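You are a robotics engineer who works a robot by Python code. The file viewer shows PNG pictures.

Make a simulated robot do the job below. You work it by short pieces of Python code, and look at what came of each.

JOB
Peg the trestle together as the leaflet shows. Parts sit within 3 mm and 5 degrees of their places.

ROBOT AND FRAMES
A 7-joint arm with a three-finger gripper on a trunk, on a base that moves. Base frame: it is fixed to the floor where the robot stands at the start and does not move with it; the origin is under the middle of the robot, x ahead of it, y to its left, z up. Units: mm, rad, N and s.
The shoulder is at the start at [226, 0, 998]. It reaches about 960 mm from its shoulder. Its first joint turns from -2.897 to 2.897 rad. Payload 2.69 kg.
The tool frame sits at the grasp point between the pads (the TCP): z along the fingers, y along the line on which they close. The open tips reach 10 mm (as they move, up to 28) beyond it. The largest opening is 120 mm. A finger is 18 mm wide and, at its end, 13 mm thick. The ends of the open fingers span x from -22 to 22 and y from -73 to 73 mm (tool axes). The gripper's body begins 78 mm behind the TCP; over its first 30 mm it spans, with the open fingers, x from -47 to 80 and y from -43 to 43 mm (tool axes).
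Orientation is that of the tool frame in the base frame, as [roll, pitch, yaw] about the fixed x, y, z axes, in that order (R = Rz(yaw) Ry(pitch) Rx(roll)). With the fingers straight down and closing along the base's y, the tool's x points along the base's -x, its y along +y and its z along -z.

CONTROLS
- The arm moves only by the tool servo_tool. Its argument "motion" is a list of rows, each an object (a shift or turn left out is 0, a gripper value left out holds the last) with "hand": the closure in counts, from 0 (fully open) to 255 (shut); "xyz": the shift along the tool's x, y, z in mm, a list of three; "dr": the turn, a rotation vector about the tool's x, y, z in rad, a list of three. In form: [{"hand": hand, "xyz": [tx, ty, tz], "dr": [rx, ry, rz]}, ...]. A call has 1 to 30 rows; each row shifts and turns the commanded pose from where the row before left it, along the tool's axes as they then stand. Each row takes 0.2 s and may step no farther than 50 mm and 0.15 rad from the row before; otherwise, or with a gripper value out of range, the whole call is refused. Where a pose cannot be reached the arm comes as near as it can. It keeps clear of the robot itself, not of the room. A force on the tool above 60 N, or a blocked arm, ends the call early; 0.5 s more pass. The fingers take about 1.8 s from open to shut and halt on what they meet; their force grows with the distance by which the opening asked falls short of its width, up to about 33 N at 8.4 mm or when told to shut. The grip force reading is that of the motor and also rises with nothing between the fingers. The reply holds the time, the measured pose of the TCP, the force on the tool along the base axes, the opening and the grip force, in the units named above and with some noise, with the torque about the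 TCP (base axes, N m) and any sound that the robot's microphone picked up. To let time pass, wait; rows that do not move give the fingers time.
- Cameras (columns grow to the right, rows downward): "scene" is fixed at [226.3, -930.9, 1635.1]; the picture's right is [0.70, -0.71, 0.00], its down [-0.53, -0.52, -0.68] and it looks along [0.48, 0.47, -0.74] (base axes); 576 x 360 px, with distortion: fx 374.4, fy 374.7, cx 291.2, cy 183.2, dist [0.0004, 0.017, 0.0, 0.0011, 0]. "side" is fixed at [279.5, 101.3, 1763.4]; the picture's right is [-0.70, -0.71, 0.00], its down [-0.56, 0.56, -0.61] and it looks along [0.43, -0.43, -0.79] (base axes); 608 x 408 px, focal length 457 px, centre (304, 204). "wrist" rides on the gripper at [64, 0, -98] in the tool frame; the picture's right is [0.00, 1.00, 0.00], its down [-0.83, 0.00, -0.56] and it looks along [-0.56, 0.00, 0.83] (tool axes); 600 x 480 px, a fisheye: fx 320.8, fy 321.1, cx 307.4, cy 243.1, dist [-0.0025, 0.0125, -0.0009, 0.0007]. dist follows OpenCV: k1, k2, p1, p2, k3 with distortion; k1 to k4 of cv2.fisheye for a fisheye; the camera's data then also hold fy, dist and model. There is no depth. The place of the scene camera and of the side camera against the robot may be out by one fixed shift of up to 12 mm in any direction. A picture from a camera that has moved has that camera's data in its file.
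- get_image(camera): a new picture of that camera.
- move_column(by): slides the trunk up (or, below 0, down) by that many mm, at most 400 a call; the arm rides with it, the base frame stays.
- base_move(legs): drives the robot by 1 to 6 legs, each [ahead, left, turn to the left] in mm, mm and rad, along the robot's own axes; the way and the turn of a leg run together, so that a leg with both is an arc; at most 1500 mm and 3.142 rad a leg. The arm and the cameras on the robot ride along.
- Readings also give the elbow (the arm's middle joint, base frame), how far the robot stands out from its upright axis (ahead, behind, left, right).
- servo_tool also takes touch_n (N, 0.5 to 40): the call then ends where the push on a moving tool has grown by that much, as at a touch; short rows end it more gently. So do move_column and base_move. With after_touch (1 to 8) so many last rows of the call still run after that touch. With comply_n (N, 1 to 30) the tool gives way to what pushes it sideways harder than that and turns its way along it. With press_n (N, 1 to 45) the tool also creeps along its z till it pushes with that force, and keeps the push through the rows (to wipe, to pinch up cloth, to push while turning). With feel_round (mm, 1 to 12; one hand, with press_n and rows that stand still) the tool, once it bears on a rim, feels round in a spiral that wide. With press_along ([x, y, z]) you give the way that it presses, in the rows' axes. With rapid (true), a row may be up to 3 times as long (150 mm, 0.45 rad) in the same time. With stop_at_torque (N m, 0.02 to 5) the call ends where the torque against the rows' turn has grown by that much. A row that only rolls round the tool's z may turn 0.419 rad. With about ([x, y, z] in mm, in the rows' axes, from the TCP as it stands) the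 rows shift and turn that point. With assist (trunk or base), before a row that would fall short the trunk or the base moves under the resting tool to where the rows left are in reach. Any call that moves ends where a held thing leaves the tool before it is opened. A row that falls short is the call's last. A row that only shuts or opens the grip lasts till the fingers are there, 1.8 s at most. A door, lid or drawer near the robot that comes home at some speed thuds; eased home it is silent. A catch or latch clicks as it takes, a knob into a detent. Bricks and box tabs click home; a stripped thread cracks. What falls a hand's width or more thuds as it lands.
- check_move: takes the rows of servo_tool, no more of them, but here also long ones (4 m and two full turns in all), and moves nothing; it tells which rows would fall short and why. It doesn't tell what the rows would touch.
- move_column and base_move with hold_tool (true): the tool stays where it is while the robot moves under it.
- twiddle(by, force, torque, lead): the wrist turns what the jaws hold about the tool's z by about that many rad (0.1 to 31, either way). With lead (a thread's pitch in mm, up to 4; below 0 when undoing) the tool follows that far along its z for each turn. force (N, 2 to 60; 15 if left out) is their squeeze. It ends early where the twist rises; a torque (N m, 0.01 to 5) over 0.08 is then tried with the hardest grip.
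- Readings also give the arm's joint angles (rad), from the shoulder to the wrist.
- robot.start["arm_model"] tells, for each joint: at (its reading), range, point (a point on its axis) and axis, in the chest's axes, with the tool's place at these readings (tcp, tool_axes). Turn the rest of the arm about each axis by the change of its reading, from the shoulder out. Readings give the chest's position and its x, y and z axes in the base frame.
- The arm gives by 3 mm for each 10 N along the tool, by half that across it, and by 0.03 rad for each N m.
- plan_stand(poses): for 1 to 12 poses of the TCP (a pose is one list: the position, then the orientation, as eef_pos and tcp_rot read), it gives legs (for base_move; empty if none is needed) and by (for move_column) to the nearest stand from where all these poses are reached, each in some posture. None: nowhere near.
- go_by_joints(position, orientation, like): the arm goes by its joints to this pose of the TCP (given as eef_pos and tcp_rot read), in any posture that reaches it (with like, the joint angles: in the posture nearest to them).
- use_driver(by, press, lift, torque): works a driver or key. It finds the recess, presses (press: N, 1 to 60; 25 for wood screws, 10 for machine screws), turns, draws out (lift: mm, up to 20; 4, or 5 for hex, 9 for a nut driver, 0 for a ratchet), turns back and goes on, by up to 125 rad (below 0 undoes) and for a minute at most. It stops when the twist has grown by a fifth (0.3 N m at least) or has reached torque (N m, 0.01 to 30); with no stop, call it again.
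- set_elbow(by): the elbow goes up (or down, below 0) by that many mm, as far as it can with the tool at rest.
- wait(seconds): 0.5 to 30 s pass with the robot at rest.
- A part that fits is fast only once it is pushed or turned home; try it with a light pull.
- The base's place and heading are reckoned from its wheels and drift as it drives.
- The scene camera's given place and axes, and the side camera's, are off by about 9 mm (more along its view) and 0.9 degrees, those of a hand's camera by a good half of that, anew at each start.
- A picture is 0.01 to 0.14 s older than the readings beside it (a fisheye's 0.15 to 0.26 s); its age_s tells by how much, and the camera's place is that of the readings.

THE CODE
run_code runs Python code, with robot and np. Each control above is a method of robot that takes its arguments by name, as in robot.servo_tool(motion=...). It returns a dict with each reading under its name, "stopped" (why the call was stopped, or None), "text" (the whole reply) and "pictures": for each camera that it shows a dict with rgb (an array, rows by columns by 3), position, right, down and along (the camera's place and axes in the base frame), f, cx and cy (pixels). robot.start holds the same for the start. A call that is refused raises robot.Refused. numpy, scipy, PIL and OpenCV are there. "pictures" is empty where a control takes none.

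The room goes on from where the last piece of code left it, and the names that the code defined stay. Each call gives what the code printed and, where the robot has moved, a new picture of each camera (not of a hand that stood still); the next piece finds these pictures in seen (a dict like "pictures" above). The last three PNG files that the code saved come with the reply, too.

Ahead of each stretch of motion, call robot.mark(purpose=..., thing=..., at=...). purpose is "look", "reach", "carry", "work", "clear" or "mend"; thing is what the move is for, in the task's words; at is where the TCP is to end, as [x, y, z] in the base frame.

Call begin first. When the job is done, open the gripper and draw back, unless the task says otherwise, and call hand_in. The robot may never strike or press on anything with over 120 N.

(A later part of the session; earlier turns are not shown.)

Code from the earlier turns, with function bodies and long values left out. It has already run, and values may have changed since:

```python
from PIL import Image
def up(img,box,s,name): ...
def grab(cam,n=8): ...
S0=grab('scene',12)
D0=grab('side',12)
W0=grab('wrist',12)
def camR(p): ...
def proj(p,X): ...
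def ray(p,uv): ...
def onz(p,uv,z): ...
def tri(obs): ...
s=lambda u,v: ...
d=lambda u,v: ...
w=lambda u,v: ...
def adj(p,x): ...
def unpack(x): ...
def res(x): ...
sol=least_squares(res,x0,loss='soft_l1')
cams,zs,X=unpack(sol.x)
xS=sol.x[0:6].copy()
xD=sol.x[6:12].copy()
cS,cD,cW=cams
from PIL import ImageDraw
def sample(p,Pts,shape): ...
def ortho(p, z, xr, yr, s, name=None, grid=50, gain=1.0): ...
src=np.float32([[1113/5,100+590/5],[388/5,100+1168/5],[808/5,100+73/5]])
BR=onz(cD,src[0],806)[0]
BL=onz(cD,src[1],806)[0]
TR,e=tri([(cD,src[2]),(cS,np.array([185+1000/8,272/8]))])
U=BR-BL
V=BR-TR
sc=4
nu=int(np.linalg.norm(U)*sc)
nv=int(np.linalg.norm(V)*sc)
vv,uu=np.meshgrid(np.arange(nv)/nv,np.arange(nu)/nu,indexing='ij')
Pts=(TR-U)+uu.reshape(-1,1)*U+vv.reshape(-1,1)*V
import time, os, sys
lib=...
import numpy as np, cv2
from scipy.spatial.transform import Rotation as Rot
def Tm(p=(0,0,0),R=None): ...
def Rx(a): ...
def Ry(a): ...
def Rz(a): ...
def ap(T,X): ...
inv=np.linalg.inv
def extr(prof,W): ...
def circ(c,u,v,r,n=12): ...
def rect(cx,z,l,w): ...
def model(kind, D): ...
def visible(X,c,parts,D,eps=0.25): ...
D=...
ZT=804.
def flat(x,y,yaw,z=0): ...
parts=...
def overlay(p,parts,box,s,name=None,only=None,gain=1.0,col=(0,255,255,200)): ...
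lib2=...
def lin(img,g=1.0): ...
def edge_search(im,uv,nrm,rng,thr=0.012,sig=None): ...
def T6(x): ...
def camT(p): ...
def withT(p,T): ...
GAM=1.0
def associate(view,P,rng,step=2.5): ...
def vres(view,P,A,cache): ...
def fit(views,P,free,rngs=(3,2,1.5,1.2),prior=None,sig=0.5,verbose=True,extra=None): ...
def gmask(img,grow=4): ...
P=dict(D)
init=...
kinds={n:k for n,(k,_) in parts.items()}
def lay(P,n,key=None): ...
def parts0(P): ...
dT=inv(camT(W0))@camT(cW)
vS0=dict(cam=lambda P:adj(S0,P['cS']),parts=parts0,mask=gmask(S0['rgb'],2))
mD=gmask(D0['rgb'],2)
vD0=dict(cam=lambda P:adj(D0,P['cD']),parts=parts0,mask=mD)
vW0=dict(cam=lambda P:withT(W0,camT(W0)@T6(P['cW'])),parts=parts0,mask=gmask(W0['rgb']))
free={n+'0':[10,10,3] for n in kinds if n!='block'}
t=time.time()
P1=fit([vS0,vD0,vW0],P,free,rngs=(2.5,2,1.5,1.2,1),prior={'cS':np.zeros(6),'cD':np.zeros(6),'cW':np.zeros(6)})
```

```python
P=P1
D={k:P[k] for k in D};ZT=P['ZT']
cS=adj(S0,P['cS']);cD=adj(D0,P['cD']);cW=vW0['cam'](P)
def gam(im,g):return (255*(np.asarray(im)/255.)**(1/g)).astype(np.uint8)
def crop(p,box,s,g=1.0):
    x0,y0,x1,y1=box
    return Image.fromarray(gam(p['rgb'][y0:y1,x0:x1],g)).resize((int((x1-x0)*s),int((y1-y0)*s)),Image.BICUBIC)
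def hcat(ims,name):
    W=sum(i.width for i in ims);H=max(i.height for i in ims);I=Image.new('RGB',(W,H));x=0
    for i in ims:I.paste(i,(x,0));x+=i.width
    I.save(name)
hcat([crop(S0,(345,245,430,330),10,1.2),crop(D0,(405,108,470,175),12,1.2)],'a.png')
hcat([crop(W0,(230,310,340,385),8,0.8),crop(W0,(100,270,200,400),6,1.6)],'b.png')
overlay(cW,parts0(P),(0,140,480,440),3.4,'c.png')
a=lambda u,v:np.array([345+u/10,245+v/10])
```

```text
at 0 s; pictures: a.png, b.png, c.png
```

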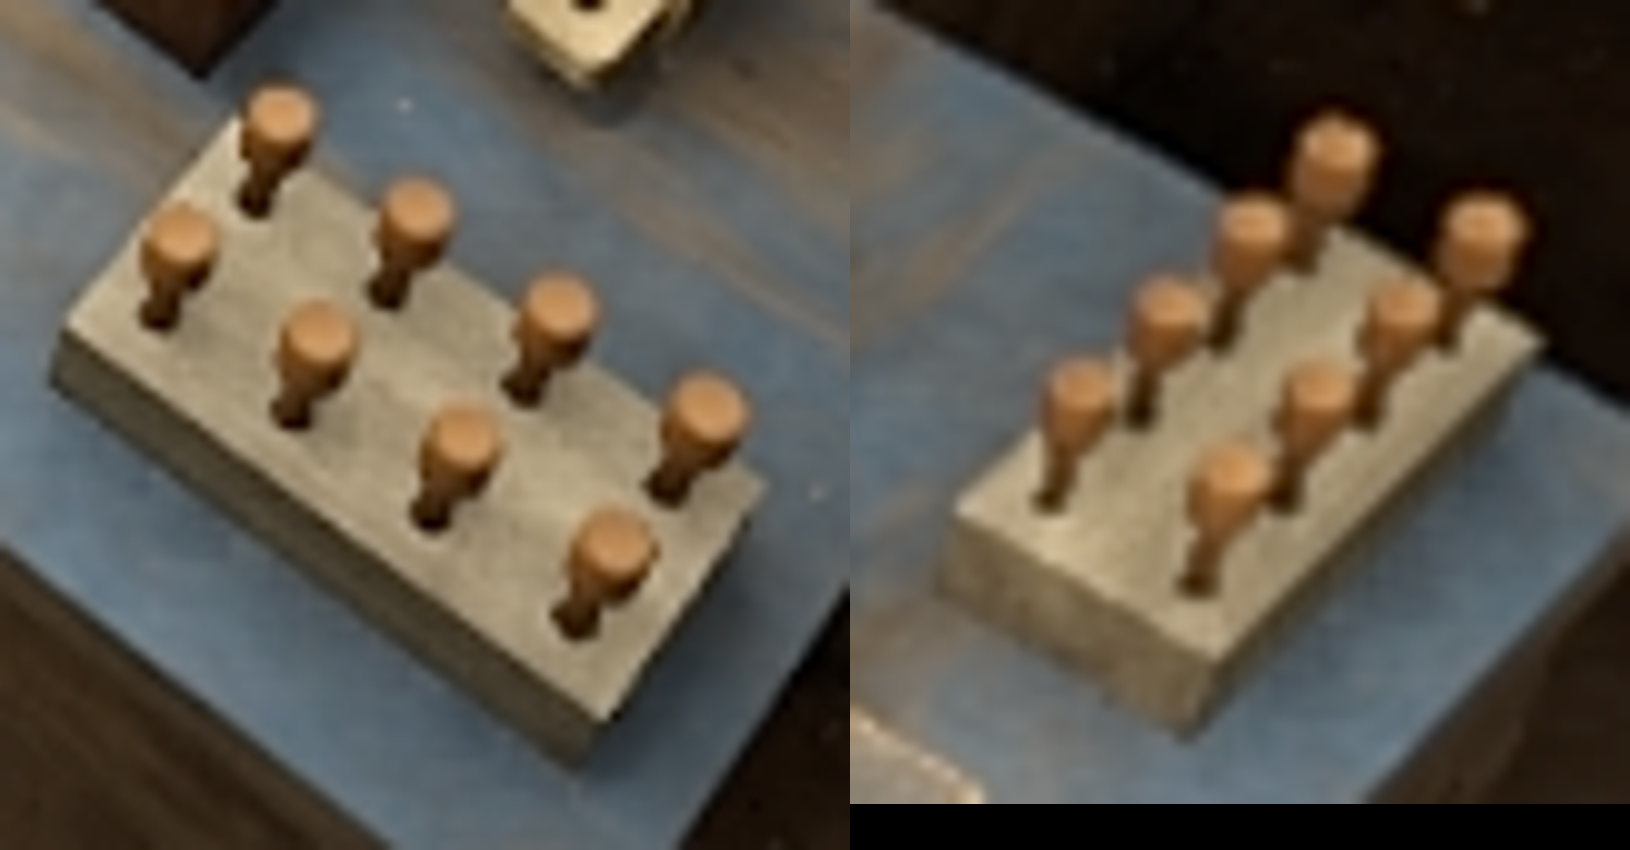

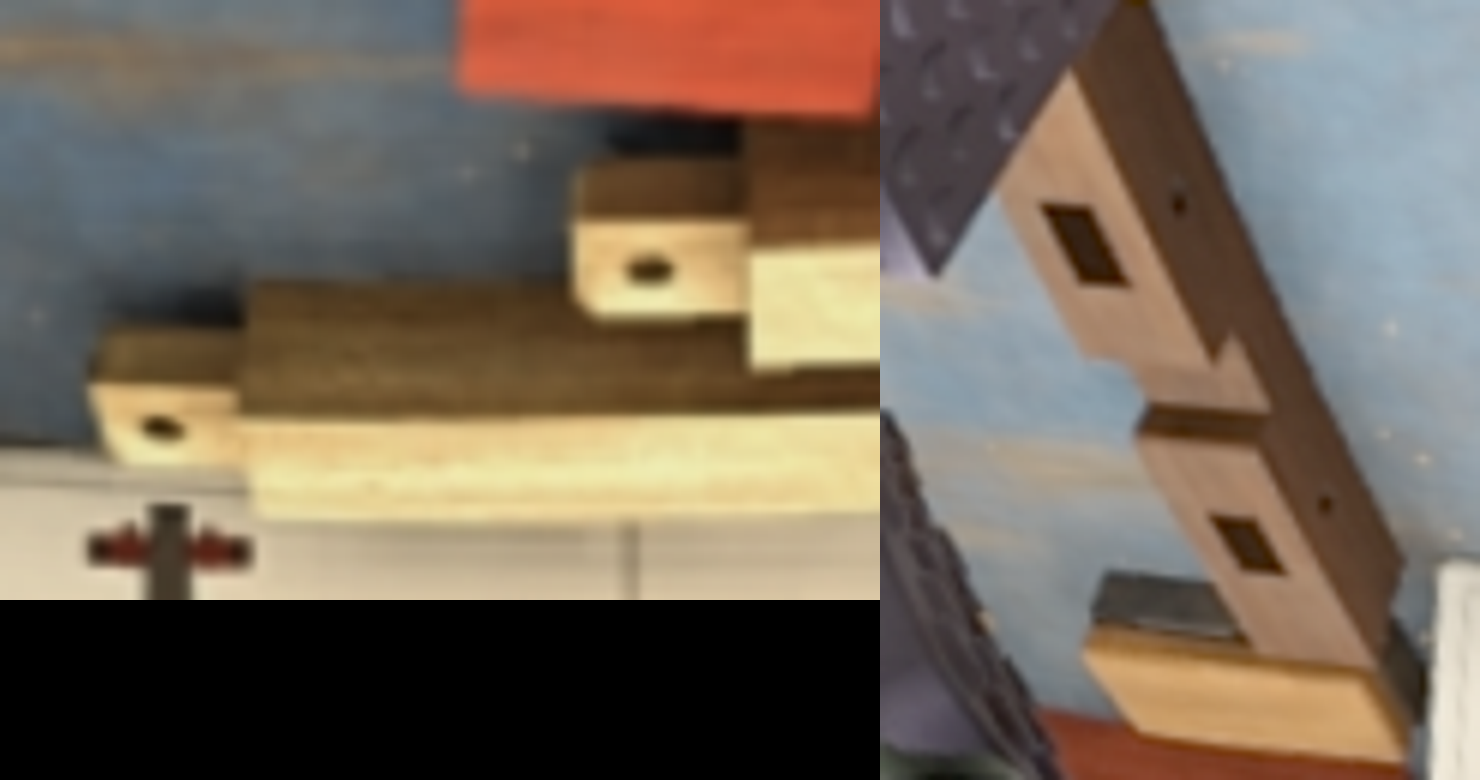

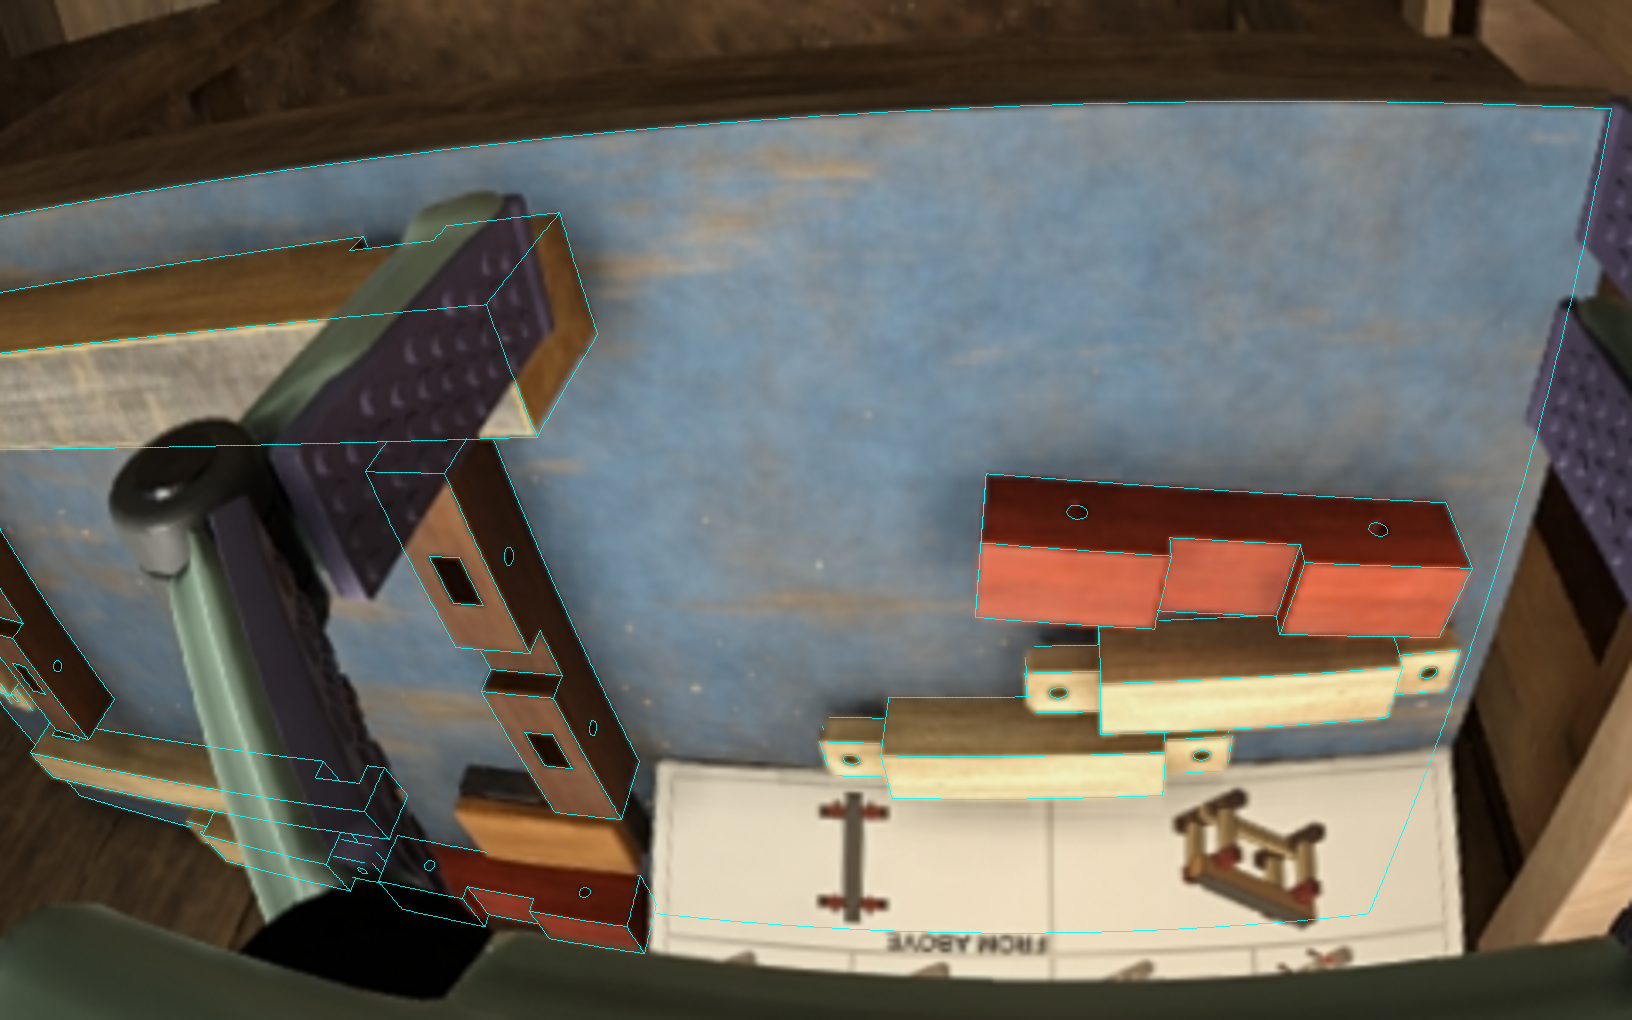

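```python
crop(S0,(290,0,576,230),5.5,1.7).save('a.png');crop(D0,(0,0,400,200),4,1.7).save('b.png')
hcat([crop(S0,(0,0,150,190),5,1.3),crop(D0,(150,250,320,408),5,1.2)],'c.png')
```

```text
at 0 s; pictures: a.png, b.png, c.png
```

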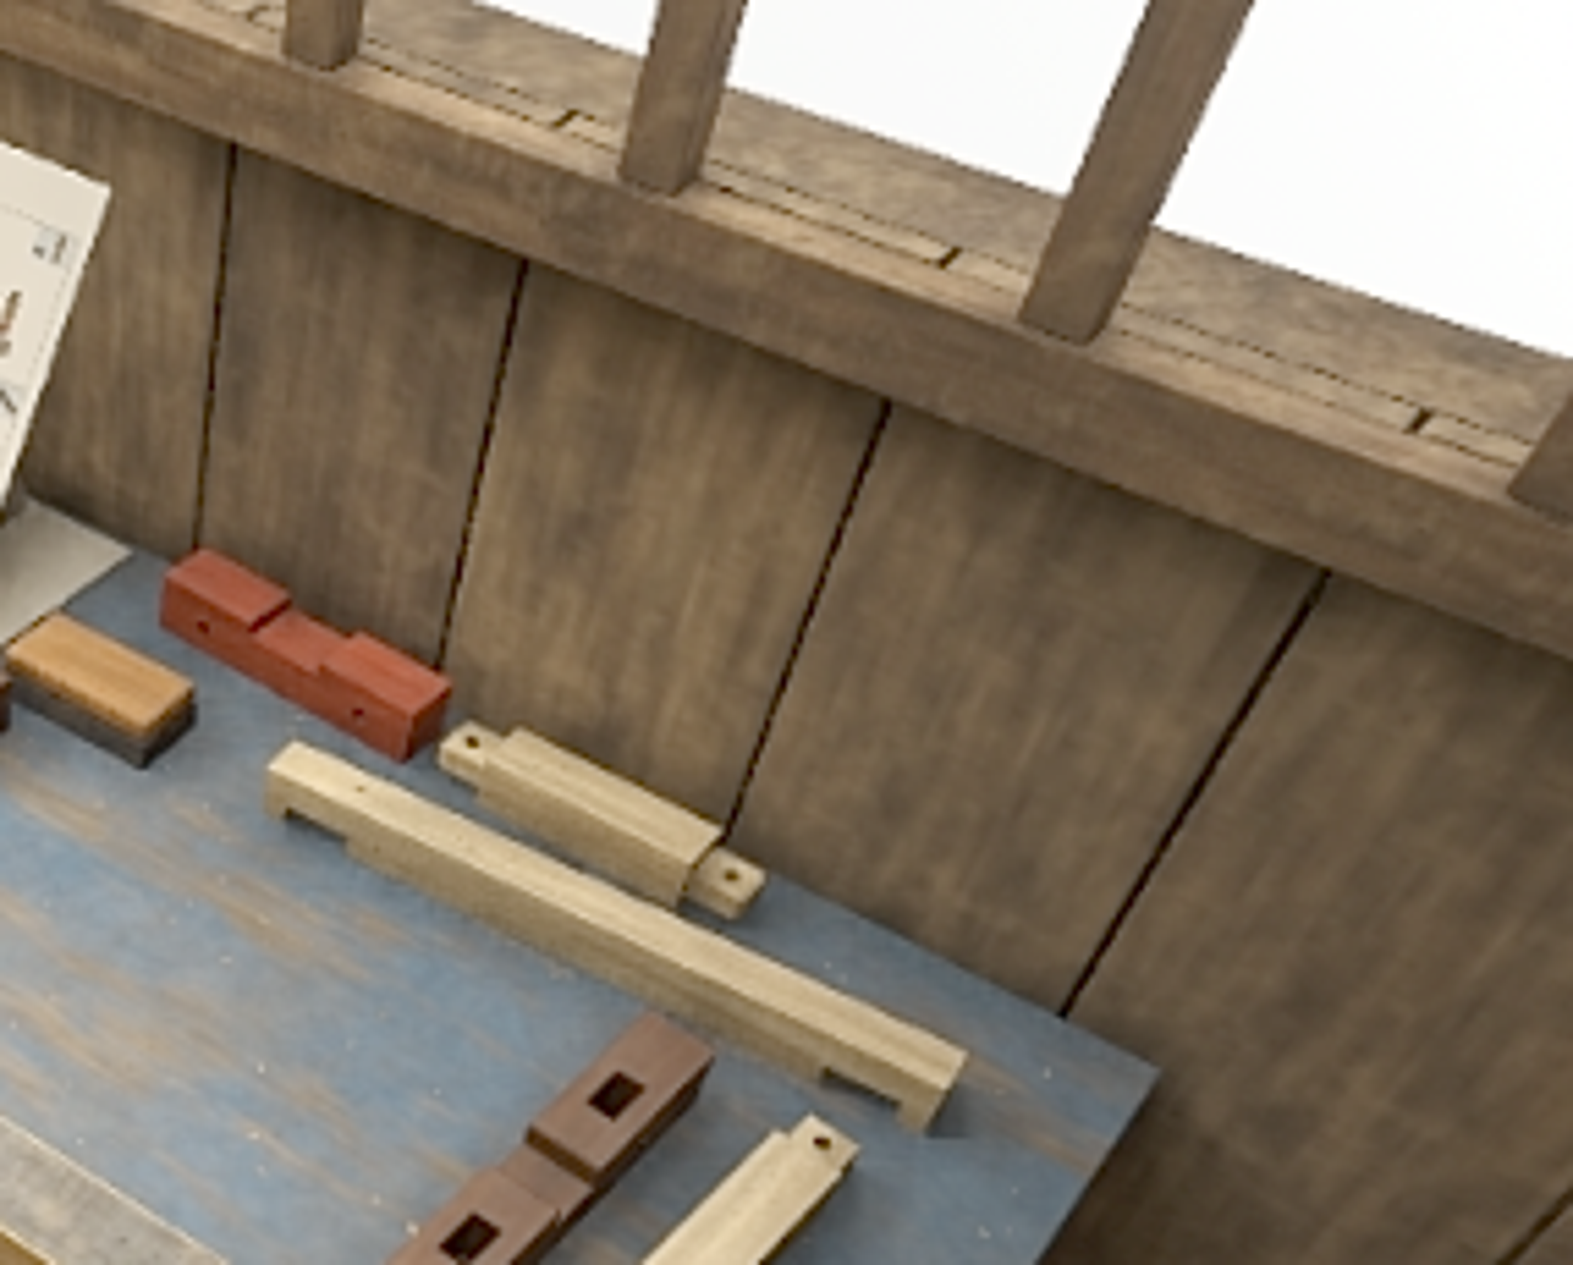

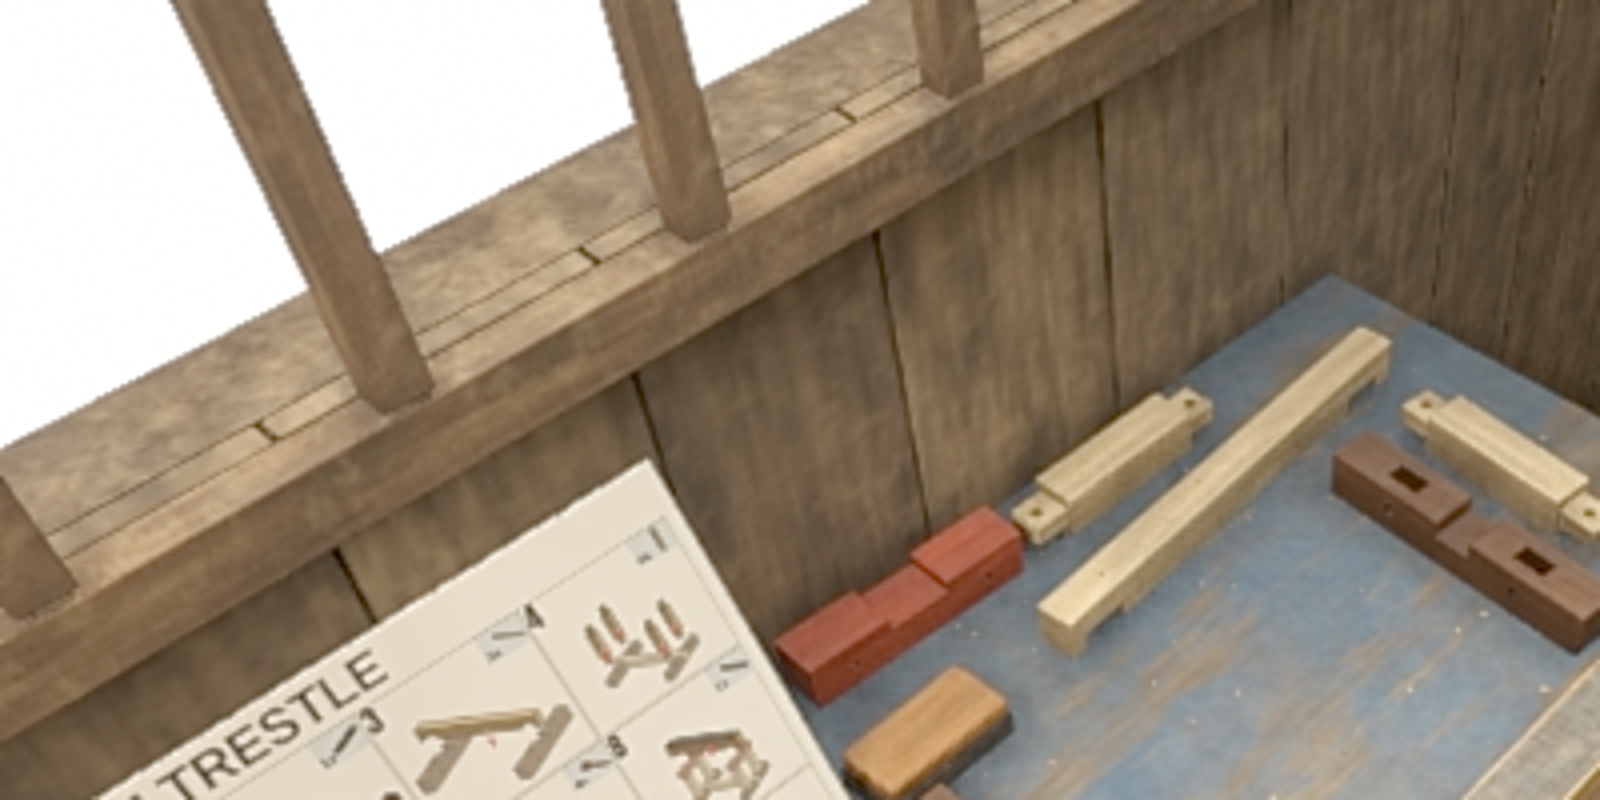

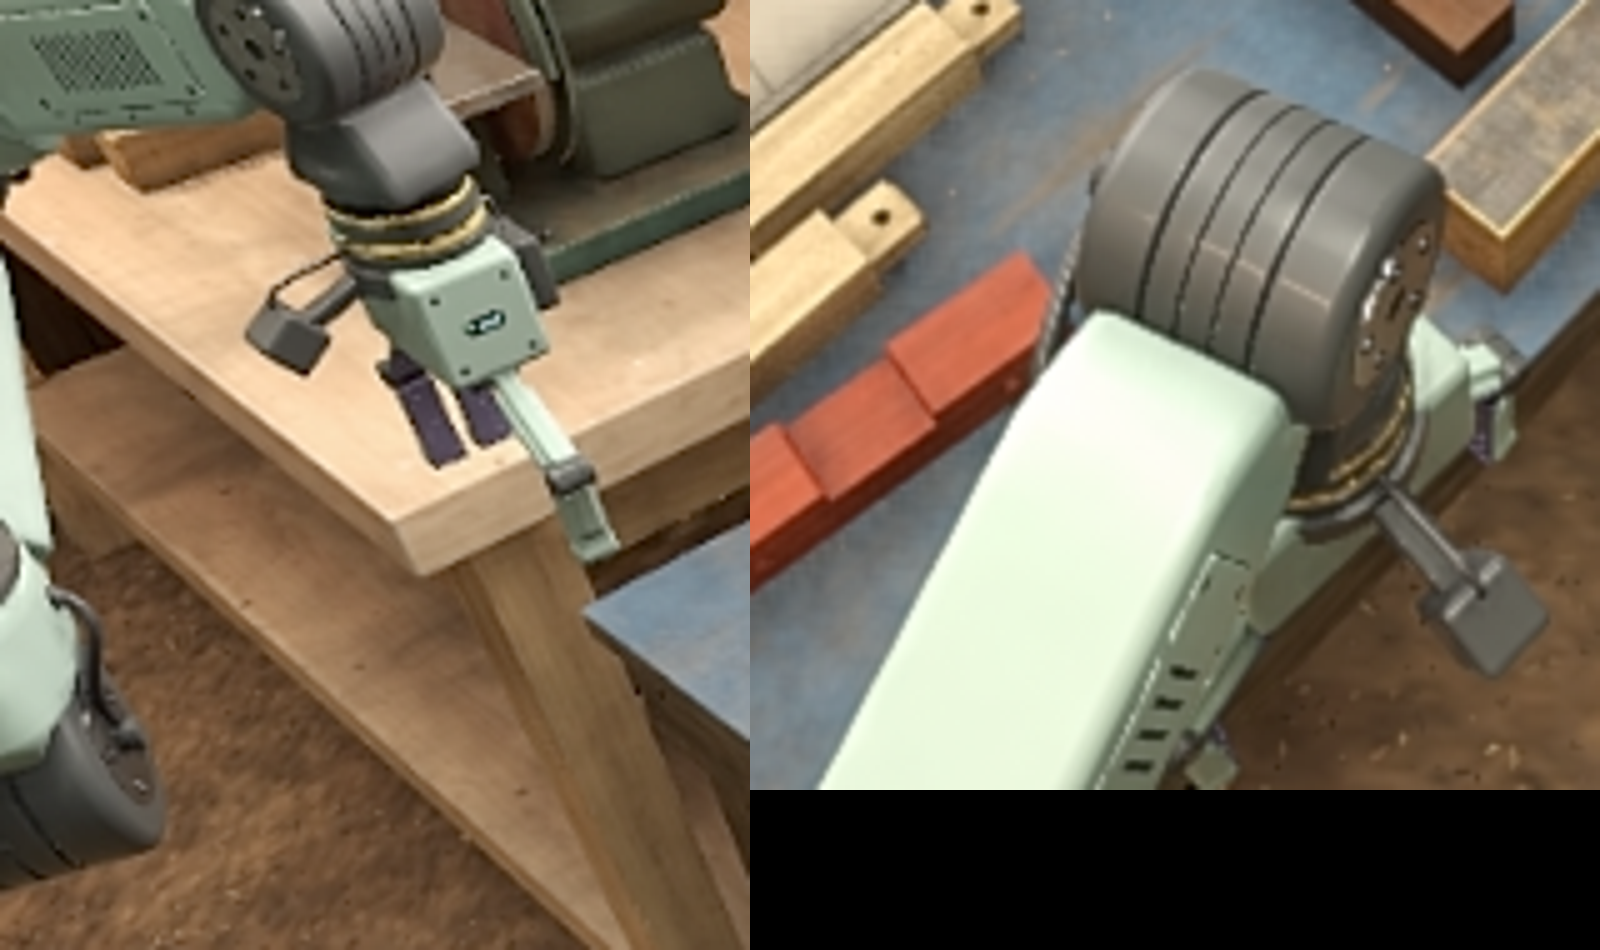

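```python
s=lambda u,v:np.array([290+u/5.5,v/5.5]); d=lambda u,v:np.array([u/4,v/4])
for nm,a,b in [('gapA',s(565,122),d(590,255)),('gapB',s(947,258),d(846,114)),('postcorner1',s(330,69),d(388,414)),('post2',s(670,196),d(692,243)),('post3',s(1087,343),d(949,98)),
  ('gap/sill',s(232,146),d(637,376)),('gap/sill2',s(524,262),d(877,234)),('gap/sill3',s(888,402),d(1099,102))]:
    print(nm,*tri([(cS,a),(cD,b)]))
# vertical plank gaps: intersect the horizontal bearings
def bearing(p,uv):
    r=ray(p,uv)[0];return p['position'][:2],r[:2]/np.linalg.norm(r[:2])
for a,b in [(s(200,540),d(670,460)),(s(443,660),d(928,525)),(s(735,825),d(1118,410)),(s(1065,1012),d(1283,300))]:
    (o1,r1),(o2,r2)=bearing(cS,a),bearing(cD,b);t=np.linalg.solve(np.c_[r1,-r2],o2-o1);print('wall',o1+t[0]*r1)
AM=robot.start['arm_model']
qa=np.array(AM['at']);rngq=np.array(AM['range']);pts=np.array(AM['point']);axs=np.array(AM['axis']);axs/=np.linalg.norm(axs,axis=1)[:,None]
Ttcp0=Tm(AM['tcp'],Rot.from_matrix(np.array(AM['tool_axes']).T).as_matrix())
def rodr(a,t):
    K=np.array([[0,-a[2],a[1]],[a[2],0,-a[0]],[-a[1],a[0],0]]);return np.eye(3)+np.sin(t)*K+(1-np.cos(t))*K@K
def fk(q,chest=np.eye(4)):
    T=chest.copy();O=[];A=[]
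    for i in range(7):
        O.append(ap(T,pts[i]));A.append(T[:3,:3]@axs[i])
        R=rodr(axs[i],q[i]-qa[i]);T=T@Tm(pts[i]-R@pts[i],R)
    return T@Ttcp0,np.array(O),np.array(A)
T,O,A=fk(np.zeros(7));print(T,O,A)
```

```text
gapA [1323.39 -332.69 1037.17] [array([-3.8,  5.6]), array([-2.7, -7.5])]
gapB [1346.86 -566.21 1028.8 ] [array([-4.9,  6.2]), array([-2.1, -7.4])]
postcorner1 [1312.75 -164.37 1015.14] [array([-4.3,  6.6]), array([-4. , -9.7])]
post2 [1323.63 -407.37 1013.79] [array([-4.9,  6.8]), array([-2.9, -8.8])]
post3 [1337.68 -653.18 1012.67] [array([-6.4,  7.5]), array([-2.2, -8.7])]
gap/sill [1119.61 -251.68 1080.46] [array([-0.7,  1.2]), array([-0.7, -1.6])]
gap/sill2 [1129.76 -437.58 1078.61] [array([-0.8,  1.2]), array([-0.5, -1.5])]
gap/sill3 [1138.39 -635.77 1079.39] [array([-1.1,  1.4]), array([-0.4, -1.6])]
wall [1121.19 -256.4 ]
wall [1132.37 -439.65]
wall [1139.84 -638.94]
wall [1146.16 -835.73]
[[  -1.      0.      0.    100.02]
 [   0.      1.     -0.     -0.13]
 [  -0.     -0.     -1.   -955.33]
 [   0.      0.      0.      1.  ]] [[ 100.      0.    100.  ]
 [ 100.      0.      0.  ]
 [ 100.     -0.04 -108.01]
 [ 135.27    0.   -359.99]
 [ 100.03   -0.07 -475.15]
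 [ 100.03   -0.1  -719.93]
 [ 100.03   -0.1  -789.93]] [[ 0.  0. -1.]
 [-0. -1.  0.]
 [ 0. -0. -1.]
 [-0. -1.  0.]
 [ 0. -0. -1.]
 [-0. -1.  0.]
 [ 0. -0. -1.]]
at 0 s; pictures: none, as the robot has not moved
```

```python
for nm,a,b in [('gapA',s(565,122),d(846,114)),('post1',s(330,69),d(692,243)),('post2',s(670,196),d(949,98)),('post1b',s(330,69),d(388,414))]:
    print(nm,*tri([(cS,a),(cD,b)]))
lib3=r'''
R0t=np.diag([-1.,1,-1]);eU=np.array([35.27,0,-360.]);eF=np.array([-35.27,0,-360.]);LT=235.4
def wrap(a):return (a+np.pi)%(2*np.pi)-np.pi
def ikall(T,sh,q3s=np.arange(-2.55,2.56,0.05)):
    W=T[:3,3]-LT*T[:3,2]-sh;Lw=np.linalg.norm(W);l=np.linalg.norm(eU);ph=2*np.arctan2(35.27,360)
    c=(Lw**2-2*l*l)/(2*l*l)
    if abs(c)>1:return []
    q4=np.arccos(c)+ph;w=eU+rodr([0,-1,0],q4)@eF;out=[]
    for q3 in q3s:
        v=rodr([0,0,-1],q3)@w;r=np.hypot(v[0],v[2])
        if abs(W[2])>r:continue
        for sg in(1,-1):
            q2=wrap(np.arctan2(v[0],v[2])+sg*np.arccos(W[2]/r))
            u=rodr([0,-1,0],q2)@v;q1=wrap(np.arctan2(u[1],u[0])-np.arctan2(W[1],W[0]))
            if not(rngq[1,0]<q2<rngq[1,1]):continue
            R3=rodr([0,0,-1],q1)@rodr([0,-1,0],q2)@rodr([0,0,-1],q3);M=(R3@rodr([0,-1,0],q4)).T@T[:3,:3]@R0t
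            b=np.arccos(np.clip(M[2,2],-1,1));a=np.arctan2(M[1,2],M[0,2]);cc=np.arctan2(M[2,1],-M[2,0])
            for (a_,b_,c_) in((a,b,cc),(a+np.pi,-b,cc+np.pi)):
                q=np.array([q1,q2,q3,q4,wrap(-a_),-b_,wrap(-c_)]);m=np.minimum(q-rngq[:,0],rngq[:,1]-q).min()
                out.append((q,m,sh+R3@eU,sh+W))
    return out
def Rtool(z,x):
    z=np.array(z,float);z/=np.linalg.norm(z);x=np.array(x,float);x=x-z*(x@z);x/=np.linalg.norm(x);return np.c_[x,np.cross(z,x),z]
def boxd(X,T,lo,hi):
    a=ap(inv(T),X);q=np.maximum(np.array(lo)-a,a-np.array(hi));return np.linalg.norm(np.maximum(q,0),axis=1)+np.minimum(q.max(1),0)
'''
open('lib3.py','w').write(lib3);exec(lib3)
print([ (q,m) for q,m,e,w in ikall(Ttcp0,np.array([100.,0,0]),[qa[2]])])
UP=np.array([0,0,1.]);rad=np.radians
yawT=rad(2.42);u_=np.array([np.cos(yawT),np.sin(yawT),0]);v_=np.array([-np.sin(yawT),np.cos(yawT),0])
cT=np.array([799.8,-264.6,ZT])-160*v_;TT=Tm(cT,Rz(yawT))
def obst(stage):
    O=[(np.eye(4),[560,-900,700],[1140,190,ZT]),(Tm([1120,-256,0],Rz(rad(2.47))),[0,-2000,0],[100,2000,2000]),(Tm([1095,-256,0],Rz(rad(2.47))),[0,-2000,1095],[100,2000,2000]),
       (Tm([911,-224,ZT],Rz(rad(2.47))@Ry(rad(29.6))),[0,0,0],[10,420,303]),(Tm([632.8,-418,ZT],Rz(rad(4.4))),[-25,-230,0],[25,230,62])]
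    if 'L' in stage:O.append((TT,[-78,142,0],[78,178,202]))
    if 'R' in stage:O.append((TT,[-78,-178,0],[78,-142,202]))
    if 'H' in stage:O+=[(TT,[-95,140,170],[95,180,210]),(TT,[-95,-180,170],[95,-140,210])]
    return O
def clear(sh,e,w,O):
    t=np.linspace(0,1,9)[:,None];X=np.vstack([sh+t*(e-sh),e+t*(w-e)]);rr=np.r_[np.full(9,65),np.linspace(62,50,9)]
    return min((boxd(X,*o)-rr).min() for o in O)
def legpick(c,e,b=30):
    e=np.array(e,float);e/=np.linalg.norm(e);b=rad(b);return Tm(np.array([c[0],c[1],ZT+38])+35*e,Rtool(-UP*np.cos(b)-e*np.sin(b),e))
def legplace(uu,vv,f,b=30):
    b=rad(b);return Tm(cT+uu*u_+vv*v_+UP*140-20*f,Rtool(f*np.cos(b)-UP*np.sin(b),UP))
def pegins(uu,side,z,a=68):
    f=-side*v_;a=rad(a);return Tm(cT+uu*u_+side*215*v_+UP*(z+16),Rtool(f*np.cos(a)-UP*np.sin(a),-f))
def pegpick(x,y,h,a=68):
    a=rad(a);R=Rtool(-UP*np.cos(a)+np.array(h)*np.sin(a),UP);return Tm(np.array([x,y,ZT+60])-17*R[:,2],R)
vert=lambda x,y,z,xd:Tm([x,y,z],Rtool(-UP,xd))
K={'footpick-x':(vert(835,-707,836,-u_),''),'footpick+x':(vert(835,-707,836,u_),''),'strpick-y':(vert(1005,-625,836,-v_),''),'strpick+y':(vert(1005,-625,836,v_),''),'strplace-y':(vert(806,-424,850,-v_),''),'strplace+y':(vert(806,-424,850,v_),''),
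'leg4 e-x':(legpick((868,-789),-u_),''),'leg4 e+x':(legpick((868,-789),u_),''),'leg3 e-y':(legpick((1080,-582),-v_),''),'leg3 e+y':(legpick((1080,-582),v_),''),
'leg2 e-y':(legpick((861,-27),-v_),'R'),'leg1 e-y':(legpick((805,71),-v_),'R'),'leg2 e+y':(legpick((861,-27),v_),'R'),'leg1 e+y':(legpick((805,71),v_),'R'),
'RF f-y':(legplace(60,-160,-v_),'R'),'RN f-y':(legplace(-60,-160,-v_),'R'),'RF f+y':(legplace(60,-160,v_),'R'),'RN f+y':(legplace(-60,-160,v_),'R'),
'LF f-y':(legplace(60,160,-v_),'LR'),'LN f-y':(legplace(-60,160,-v_),'LR'),
'pegpick1':(pegpick(648,-763,u_),'LR'),'pegpick8':(pegpick(683,-870,u_),'LR'),
'pegLF':(pegins(60,1,22),'LR'),'pegLN':(pegins(-60,1,22),'LR'),'pegRF':(pegins(60,-1,22),'LR'),'pegRN':(pegins(-60,-1,22),'LR'),
'pegLFu':(pegins(60,1,188),'LRH'),'pegRFu':(pegins(60,-1,188),'LRH'),'pegRNu':(pegins(-60,-1,188),'LRH'),
'head1-y':(vert(732,52,836,-v_),'LR'),'head1+y':(vert(732,52,836,v_),'LR'),'head2-y':(vert(1055,-373,836,-v_),'LR'),'head2+y':(vert(1055,-373,836,v_),'LR'),
'headL+x':(vert(800,-265,1040,u_),'LR'),'headR+x':(vert(813,-584,1040,u_),'LR'),'headL-x':(vert(800,-265,1040,-u_),'LR'),
'beam-y':(vert(633,-418,850,-v_),'LRH'),'beam+y':(vert(633,-418,850,v_),'LRH'),'beamplace-y':(vert(806,-424,1080,-v_),'LRH')}
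def report(sh,K,sides=(1,)):
    print('shoulder',sh)
    for k,(T,st) in K.items():
        O=obst(st);S_=ikall(T,sh,np.arange(-2.5,2.51,0.1));line=f'{k:12s}'
        for side in sides:
            c=[(min(m*200,clear(sh,e,w,O)),q,m,e,w) for q,m,e,w in S_ if q[2]*side>0 and q[5]>0 and q[1]>0 and m>-0.3]
            if not c:line+=' none';continue
            b=max(c,key=lambda t:t[0]);g=[t[1][2] for t in c if t[0]>10]
            line+=f' | q{np.round(b[1],1)} m{b[2]:.2f} cl{clear(sh,b[3],b[4],O):.0f} ez{b[3][2]:.0f} q3 {min(g) if g else 0:.1f}..{max(g) if g else 0:.1f}'
        print(line)
report(np.array([400,-420,1030.]),K,(1,-1))
```

```text
gapA [1141.61 -439.12 1151.52] [array([ 0., -0.]), array([0., 0.])]
post1 [1121.79 -309.13 1140.37] [array([-0.6,  1. ]), array([-0.5, -1.4])]
post2 [1130.09 -507.1  1139.84] [array([-0.5,  0.8]), array([-0.3, -0.9])]
post1b [1312.75 -164.37 1015.14] [array([-4.3,  6.6]), array([-4. , -9.7])]
[(array([-1.23,  1.95,  0.87,  2.23, -2.32, -1.82, -1.24]), np.float64(0.18333059860564926)), (array([-1.23,  1.95,  0.87,  2.23,  0.83,  1.82,  1.9 ]), np.float64(0.18333059860564926))]
shoulder [ 400. -420. 1030.]
footpick-x   | q[-0.3  1.7  1.6  1.7  1.4  1.5  1.7] m0.44 cl128 ez1085 q3 1.3..1.9 | q[ 1.4  1.6 -1.5  1.7 -1.5  1.6 -2.9] m0.10 cl156 ez1047 q3 -1.7..-1.3
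footpick+x   | q[-0.3  1.7  1.6  1.7  1.4  1.5 -1.5] m0.44 cl128 ez1085 q3 1.3..1.9 | q[ 1.4  1.7 -1.6  1.7 -1.4  1.5  0.2] m0.44 cl173 ez1085 q3 -1.9..-1.3
strpick-y    | q[-0.2  1.5  1.4  1.2  1.7  1.7  0.6] m0.29 cl58 ez1024 q3 1.0..2.4 | q[ 0.9  1.9 -1.9  1.2 -1.2  1.4  1.7] m0.31 cl58 ez1120 q3 -2.4..-1.0
strpick+y    | q[-0.2  1.5  1.4  1.2  1.7  1.7 -2.5] m0.29 cl58 ez1024 q3 1.0..2.4 | q[ 0.9  1.9 -1.9  1.2 -1.2  1.4 -1.4] m0.31 cl58 ez1120 q3 -2.4..-1.0
strplace-y   | q[-1.1  1.7  1.5  2.1  1.4  1.5  0.5] m0.43 cl145 ez1088 q3 1.3..1.7 | q[ 1.1  1.7 -1.5  2.1 -1.4  1.5  2.6] m0.43 cl156 ez1088 q3 -1.7..-1.3
strplace+y   | q[-1.1  1.7  1.5  2.1  1.4  1.5 -2.7] m0.32 cl145 ez1088 q3 1.3..1.7 | q[ 1.1  1.7 -1.5  2.1 -1.4  1.5 -0.6] m0.43 cl156 ez1088 q3 -1.7..-1.3
leg4 e-x     | q[-0.   1.8  1.7  1.8  1.9  1.5  1.3] m0.37 cl139 ez1105 q3 1.4..1.9 | q[ 1.5  0.9 -0.8  1.8 -2.2  1.8  2.9] m0.06 cl22 ez816 q3 -0.8..-0.8
leg4 e+x     | q[ 0.4  1.7  2.4  0.4  0.4  1.8 -0.7] m0.17 cl58 ez1069 q3 1.6..2.5 | q[ 0.7  1.7 -2.4  0.4 -1.   1.9 -0.5] m0.09 cl58 ez1069 q3 -2.5..-2.2
leg3 e-y     none none
leg3 e+y     | q[-0.1  1.1  0.2  0.9  2.4  1.9 -1.9] m0.09 cl4 ez909 q3 0.0..0.0 | q[ 0.3  2.  -2.5  0.9 -1.2  1.4 -1.2] m0.07 cl4 ez1148 q3 0.0..0.0
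leg2 e-y     | q[-1.3  1.8  1.7  1.7  1.9  1.6  1.1] m0.37 cl106 ez1095 q3 1.4..2.0 | q[ 0.4  1.9 -1.8  1.7 -1.1  0.8  2.7] m0.29 cl73 ez1129 q3 -2.0..-1.7
leg1 e-y     | q[-1.5  1.8  1.7  1.7  1.9  1.5  1.3] m0.40 cl151 ez1093 q3 1.3..2.0 | q[ 0.1  2.  -2.   1.7 -0.9  0.6  2.8] m0.12 cl151 ez1182 q3 -2.0..-1.9
leg2 e+y     | q[-1.1  1.8  2.2  0.6  0.5  1.7 -1. ] m0.29 cl105 ez1080 q3 1.2..2.5 | q[-0.7  1.8 -2.4  0.6 -1.   1.8 -0.6] m0.17 cl105 ez1090 q3 -2.5..-2.0
leg1 e+y     none none
RF f-y       | q[-1.1  1.6  1.5  1.9  0.7  0.9  1. ] m0.57 cl111 ez1039 q3 1.3..1.8 | q[ 0.8  2.1 -1.9  1.9 -1.7  2.   2.5] m0.02 cl97 ez1207 q3 0.0..0.0
RN f-y       | q[-1.3  1.4  1.4  2.3  1.   0.9  0.7] m0.24 cl80 ez980 q3 1.3..1.7 | q[ 1.   2.1 -1.7  2.3 -1.6  2.1  2.7] m-0.11 cl95 ez1204 q3 0.0..0.0
RF f+y       | q[ 0.3  2.1  2.4  1.3  1.1  2.1 -2.7] m-0.05 cl83 ez1200 q3 0.0..0.0 | q[ 1.3  1.7 -1.7  1.3 -0.3  1.6 -1.7] m0.40 cl134 ez1083 q3 -2.3..-1.0
RN f+y       | q[ 0.1  2.2  2.1  1.7  1.   2.1 -3.1] m-0.11 cl83 ez1216 q3 0.0..0.0 | q[ 1.7  1.7 -1.6  1.7 -0.4  1.6 -1.6] m0.43 cl158 ez1073 q3 -2.0..-1.0
LF f-y       | q[-1.4  1.7  1.6  1.4  0.4  1.5  1.6] m0.49 cl123 ez1064 q3 0.8..2.2 | q[-0.2  2.2 -2.3  1.4 -1.2  2.   2.7] m-0.04 cl87 ez1209 q3 0.0..0.0
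LN f-y       | q[-1.8  1.6  1.5  1.8  0.5  1.5  1.5] m0.49 cl163 ez1038 q3 0.9..1.9 | q[-0.1  2.1 -2.   1.8 -1.1  2.1  3.1] m-0.13 cl82 ez1214 q3 0.0..0.0
pegpick1     | q[ 1.5  0.2  0.   2.3 -1.8  1.9 -0.7] m0.13 cl91 ez687 q3 0.0..0.3 | q[ 2.6  0.5 -1.2  2.3 -1.6  1.4 -0.6] m0.27 cl155 ez722 q3 -2.1..-0.1
pegpick8     | q[ 1.5  0.5  0.   1.9 -1.9  1.8 -0.8] m0.20 cl72 ez722 q3 0.0..2.2 | q[ 2.2  0.7 -1.   1.9 -1.5  1.3 -0.7] m0.62 cl135 ez766 q3 -2.2..-0.1
pegLF        | q[-1.4  1.6  1.5  1.6  1.2  1.5 -1.9] m0.47 cl86 ez1035 q3 1.1..2.0 | q[ 0.2  2.  -1.9  1.6 -1.3  1.6 -0.3] m0.18 cl38 ez1163 q3 -2.0..-1.7
pegLN        | q[-1.7  1.6  1.5  2.   1.2  1.5 -1.9] m0.50 cl86 ez1039 q3 1.2..1.8 | q[ 0.3  1.9 -1.7  2.  -1.3  1.7  0.1] m0.27 cl30 ez1141 q3 -1.8..-1.6
pegRF        | q[-0.1  1.9  1.9  1.5  1.3  1.7  0.3] m0.22 cl33 ez1150 q3 1.7..2.1 | q[ 1.3  1.7 -1.6  1.5 -1.1  1.5  1.7] m0.49 cl86 ez1066 q3 -2.1..-1.1
pegRN        | q[-0.2  2.   1.8  1.9  1.2  1.6 -0.1] m0.18 cl37 ez1168 q3 1.7..1.9 | q[ 1.7  1.7 -1.6  1.9 -1.1  1.4  1.7] m0.44 cl86 ez1084 q3 -1.9..-1.2
pegLFu       | q[-1.4  1.9  1.4  1.5  0.9  1.7 -1.8] m0.27 cl170 ez1148 q3 1.1..1.6 | q[ 0.2  2.1 -1.6  1.5 -1.2  1.9 -0.4] m0.06 cl142 ez1203 q3 -1.6..-1.6
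pegRFu       | q[-0.2  2.1  1.7  1.4  1.2  1.9  0.4] m0.05 cl141 ez1211 q3 1.7..1.7 | q[ 1.3  1.9 -1.4  1.4 -0.9  1.7  1.7] m0.27 cl153 ez1140 q3 -1.7..-1.2
pegRNu       | q[-0.3  2.1  1.5  1.8  1.   1.9  0. ] m0.04 cl137 ez1222 q3 0.0..0.0 | q[ 1.6  1.9 -1.3  1.8 -0.8  1.7  1.8] m0.30 cl183 ez1144 q3 -1.4..-1.1
head1-y      | q[-1.7  1.7  1.6  1.5  1.4  1.6  1.7] m0.45 cl199 ez1073 q3 1.2..2.1 | q[-0.4  2.2 -2.2  1.5 -0.9  1.1  3. ] m-0.02 cl120 ez1210 q3 0.0..0.0
head1+y      | q[-1.7  1.7  1.6  1.5  1.4  1.6 -1.4] m0.45 cl199 ez1073 q3 1.2..2.1 | q[-0.2  1.9 -1.8  1.5 -1.2  1.4  0. ] m0.29 cl54 ez1129 q3 -2.1..-1.7
head2-y      | q[-0.6  1.7  1.7  1.1  1.4  1.5  1.1] m0.45 cl1 ez1078 q3 0.0..0.0 | q[ 0.2  2.1 -2.5  1.1 -0.6  1.2  1.9] m0.07 cl1 ez1178 q3 0.0..0.0
head2+y      | q[-0.6  1.7  1.7  1.1  1.4  1.5 -2.1] m0.45 cl1 ez1078 q3 0.0..0.0 | q[ 0.2  2.1 -2.5  1.1 -0.6  1.2 -1.3] m0.07 cl1 ez1178 q3 0.0..0.0
headL+x      | q[-1.4  2.   1.2  1.8  1.1  1.8 -0.6] m0.21 cl185 ez1178 q3 1.1..1.2 | q[ 0.7  2.  -1.2  1.8 -1.1  1.8  1.3] m0.21 cl112 ez1178 q3 -1.2..-1.1
headR+x      | q[-0.6  1.9  1.2  1.8  1.1  1.8 -1.4] m0.17 cl93 ez1168 q3 1.2..1.3 | q[ 1.4  1.9 -1.2  1.8 -1.1  1.8  0.5] m0.17 cl179 ez1168 q3 -1.3..-1.2
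headL-x      | q[-1.4  2.   1.2  1.8  1.1  1.8  2.5] m0.21 cl185 ez1178 q3 1.1..1.2 | q[ 0.7  2.  -1.2  1.8 -1.1  1.8 -1.9] m0.21 cl112 ez1178 q3 -1.2..-1.1
beam-y       | q[-1.2  1.2  1.2  2.7  1.4  2.1  0.1] m-0.10 cl13 ez901 q3 0.0..0.0 | q[ 1.4  1.9 -1.4  2.7 -1.3  1.4  2.8] m-0.10 cl109 ez1149 q3 0.0..0.0
beam+y       | q[-1.2  1.2  1.2  2.7  1.4  2.1 -3. ] m-0.10 cl13 ez901 q3 0.0..0.0 | q[ 1.4  1.9 -1.4  2.7 -1.3  1.4 -0.3] m-0.10 cl109 ez1149 q3 0.0..0.0
beamplace-y  | q[-1.   2.   1.1  1.8  1.   1.9  0.5] m0.13 cl145 ez1190 q3 1.1..1.1 | q[ 1.   2.  -1.1  1.8 -1.   1.9  2.5] m0.13 cl158 ez1190 q3 -1.1..-1.1
at 0 s; pictures: none, as the robot has not moved
```

```python
def best(sh,T,st,q3s=np.arange(0.8,2.41,0.1)):
    O=obst(st);c=[(min(m*200,clear(sh,e,w,O)*1.5),q,m,e,w) for q,m,e,w in ikall(T,sh,q3s) if q[5]>0 and q[1]>0 and m>-0.2]
    return max(c,key=lambda t:t[0]) if c else (-99,None)
hd=lambda a:np.array([np.cos(rad(a+2.4)),np.sin(rad(a+2.4)),0])
for sh in([400,-420,1030],[330,-420,1030],[300,-480,1030],[260,-480,1030],[330,-560,1030],[260,-560,1030]):
    sh=np.array(sh,float);print(sh)
    for a in(0,-20,-45,-70,-90):
        b1=best(sh,pegpick(648,-763,hd(a)),'LR');b2=best(sh,pegpick(683,-870,hd(a)),'LR')
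        print('  ',a,round(b1[0]),b1[1],round(b2[0]),b2[1])
    for k in('pegLF','pegRF','pegRN','pegLFu','pegRFu','pegRNu'):
        b=best(sh,*K[k]);print('  ',k,round(b[0]),b[1])
```

```text
[ 400. -420. 1030.]
   0 5 [ 0.6   2.09  2.1   2.29  1.86  1.98 -2.82] 19 [ 0.73  2.07  2.2   1.93  1.92  1.85 -2.58]
   -20 6 [ 0.69  0.07  0.8   2.53 -2.12  1.74 -0.54] 29 [ 0.45  1.94  2.    2.2   2.36  1.86 -2.37]
   -45 -35 [-0.72  0.38  2.    2.74 -2.79  1.59 -0.55] 21 [ 0.45  0.19  0.8   2.42 -2.74  1.48 -0.37]
   -70 -33 [-1.09  0.5   1.9   2.73  2.66  1.25 -0.19] -28 [-0.34  1.53  1.8   2.45  2.95  0.94 -1.43]
   -90 0 [-0.89  1.41  1.8   2.57  2.24  0.43 -0.42] -2 [-0.27  2.09  2.1   2.31 -2.46  0.44 -2.52]
   pegLF 96 [-1.4   1.68  1.6   1.63  1.09  1.44 -1.81]
   pegRF 44 [-0.15  1.94  1.9   1.53  1.27  1.65  0.26]
   pegRN 38 [-0.23  1.86  1.7   1.9   1.3   1.74 -0.1 ]
   pegLFu 55 [-1.37  1.89  1.4   1.48  0.89  1.67 -1.84]
   pegRFu 11 [-0.16  2.11  1.7   1.38  1.16  1.92  0.38]
   pegRNu 7 [-0.27  2.13  1.5   1.76  1.02  1.92  0.03]
[ 330. -420. 1030.]
   0 17 [ 0.42  2.08  2.1   2.26  2.04  1.91 -2.66] 31 [ 0.53  1.97  2.1   1.89  2.13  1.85 -2.42]
   -20 15 [ 0.46  0.12  0.8   2.49 -2.34  1.65 -0.5 ] 47 [ 0.3   1.93  2.    2.14  2.48  1.72 -2.25]
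   -45 -22 [-0.16  2.12  2.1   2.64  2.97  1.38 -2.28] 9 [ 0.07  2.1   2.1   2.33  2.82  1.25 -2.24]
   -70 -1 [-0.29  0.03  0.8   2.57  2.52  1.5   0.32] -5 [-0.45  1.37  1.7   2.3   2.77  0.78 -1.09]
   -90 38 [-0.84  1.57  1.8   2.38  1.83  0.23 -0.09] 21 [-0.31  2.04  2.1   2.13 -2.05  0.3  -2.9 ]
   pegLF 101 [-1.2   1.66  1.6   1.36  1.1   1.49 -1.75]
   pegRF 44 [-0.05  1.91  2.    1.23  1.26  1.65  0.47]
   pegRN 45 [-0.19  1.91  1.8   1.69  1.3   1.7   0.11]
   pegLFu 52 [-1.15  1.91  1.5   1.19  0.9   1.7  -1.75]
   pegRFu 12 [-0.01  2.1   1.9   1.05  1.17  1.9   0.62]
   pegRNu 11 [-0.21  2.11  1.6   1.54  1.12  1.93  0.22]
[ 300. -480. 1030.]
   0 30 [ 0.44  0.2   0.8   2.41 -2.12  1.84 -0.63] 28 [ 0.37  2.02  2.1   2.06  2.18  1.82 -2.46]
   -20 -9 [-0.62  0.14  1.7   2.61 -2.51  1.62 -0.47] 57 [ 0.38  0.32  0.8   2.28 -2.51  1.63 -0.6 ]
   -45 -29 [-1.19  0.34  1.9   2.7   3.01  1.38 -0.27] -17 [-0.23  1.97  2.    2.42  2.95  1.2  -2.07]
   -70 3 [-0.54  0.05  0.8   2.55  2.29  1.57  0.41] 21 [-0.66  1.35  1.7   2.33  2.63  0.66 -0.89]
   -90 47 [-1.05  1.35  1.7   2.33  1.34  0.5   0.52] 30 [-0.68  1.45  1.7   2.13  1.56  0.35  0.2 ]
   pegLF 93 [-1.09  1.7   1.7   1.03  1.01  1.54 -1.53]
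   pegRF 47 [-0.15  1.91  2.    1.22  1.3   1.63  0.57]
   pegRN 50 [-0.33  1.92  1.8   1.72  1.34  1.68  0.22]
   pegLFu 45 [-1.    1.94  1.7   0.81  0.83  1.78 -1.5 ]
   pegRFu 16 [-0.13  2.05  1.8   1.05  1.29  1.93  0.71]
   pegRNu 9 [-0.36  2.12  1.6   1.57  1.15  1.91  0.35]
[ 260. -480. 1030.]
   0 40 [ 0.34  0.25  0.8   2.36 -2.23  1.79 -0.64] 32 [ 0.24  1.9   2.    2.    2.34  1.85 -2.3 ]
   -20 3 [ 0.12  0.06  0.8   2.55 -2.6   1.51 -0.34] 52 [ 0.3   0.38  0.8   2.22 -2.6   1.58 -0.61]
   -45 -9 [-0.94  0.81  1.7   2.6   2.91  1.23 -0.7 ] -17 [-0.41  1.59  1.8   2.33  2.95  1.16 -1.6 ]
   -70 25 [-0.54  0.18  0.8   2.44  2.24  1.5   0.39] 62 [-0.65  1.41  1.7   2.22  2.55  0.55 -0.86]
   -90 64 [-0.95  1.62  1.8   2.21  0.72  0.31  1.03] 30 [-0.65  1.48  1.7   2.    1.25  0.34  0.49]
   pegLF 82 [-0.9   1.75  1.9   0.75  0.83  1.54 -1.4 ]
   pegRF 47 [-0.02  1.93  2.2   0.99  1.17  1.58  0.73]
   pegRN 49 [-0.3   1.87  1.8   1.57  1.38  1.72  0.32]
   pegLFu 29 [-0.66  1.96  2.4   0.31  0.32  1.86 -1.25]
   pegRFu 22 [0.02 2.04 2.   0.76 1.24 1.89 0.89]
   pegRNu 8 [-0.3   2.05  1.6   1.42  1.25  1.97  0.44]
[ 330. -560. 1030.]
   0 -19 [-0.52  0.32  1.8   2.66 -2.18  2.01 -0.69] 26 [ 0.48  0.28  0.8   2.33 -2.14  1.88 -0.68]
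   -20 -99 None 5 [ 0.29  0.07  0.8   2.54 -2.46  1.57 -0.41]
   -45 -99 None -36 [-0.7   1.25  1.8   2.64  3.04  1.31 -1.26]
   -70 -19 [-1.77  0.32  1.8   2.66  1.97  1.45  0.38] 10 [-0.44  0.09  0.8   2.52  2.36  1.51  0.36]
   -90 28 [-1.36  1.26  1.7   2.43  1.18  0.71  0.76] 30 [-0.96  1.37  1.7   2.3   1.43  0.46  0.41]
   pegLF 65 [-1.08  1.8   2.    0.85  0.74  1.53 -1.26]
   pegRF 46 [-0.41  1.93  1.9   1.5   1.37  1.62  0.53]
   pegRN 45 [-0.59  1.88  1.7   1.95  1.41  1.72  0.21]
   pegLFu 33 [-0.94  2.    2.1   0.55  0.55  1.84 -1.21]
   pegRFu 13 [-0.42  2.1   1.7   1.35  1.26  1.88  0.67]
   pegRNu 5 [-0.62  2.03  1.4   1.8   1.21  1.98  0.32]
[ 260. -560. 1030.]
   0 0 [ 0.15  0.04  0.8   2.57 -2.27  1.64 -0.47] 43 [ 0.32  0.36  0.8   2.24 -2.32  1.79 -0.7 ]
   -20 -29 [-1.12  0.39  1.9   2.71 -2.86  1.57 -0.55] 29 [ 0.12  0.19  0.8   2.42 -2.66  1.52 -0.42]
   -45 -24 [-1.45  0.52  1.8   2.69  2.62  1.23 -0.19] -5 [-0.79  0.85  1.6   2.48  2.89  1.2  -0.74]
   -70 21 [-0.81  0.15  0.8   2.46  2.02  1.62  0.49] 50 [-0.91  1.36  1.7   2.31  2.28  0.49 -0.51]
   -90 64 [-1.17  1.61  1.8   2.21  0.53  0.49  1.29] 30 [-0.88  1.29  1.6   2.08  1.25  0.6   0.63]
   pegLF -99 None
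   pegRF 49 [-0.26  1.89  2.    1.16  1.35  1.62  0.74]
   pegRN 51 [-0.49  1.91  1.8   1.7   1.4   1.67  0.39]
   pegLFu -99 None
   pegRFu 20 [-0.23  2.02  1.8   0.97  1.37  1.91  0.89]
   pegRNu 11 [-0.52  2.11  1.6   1.55  1.22  1.89  0.53]
at 0 s; pictures: none, as the robot has not moved
```

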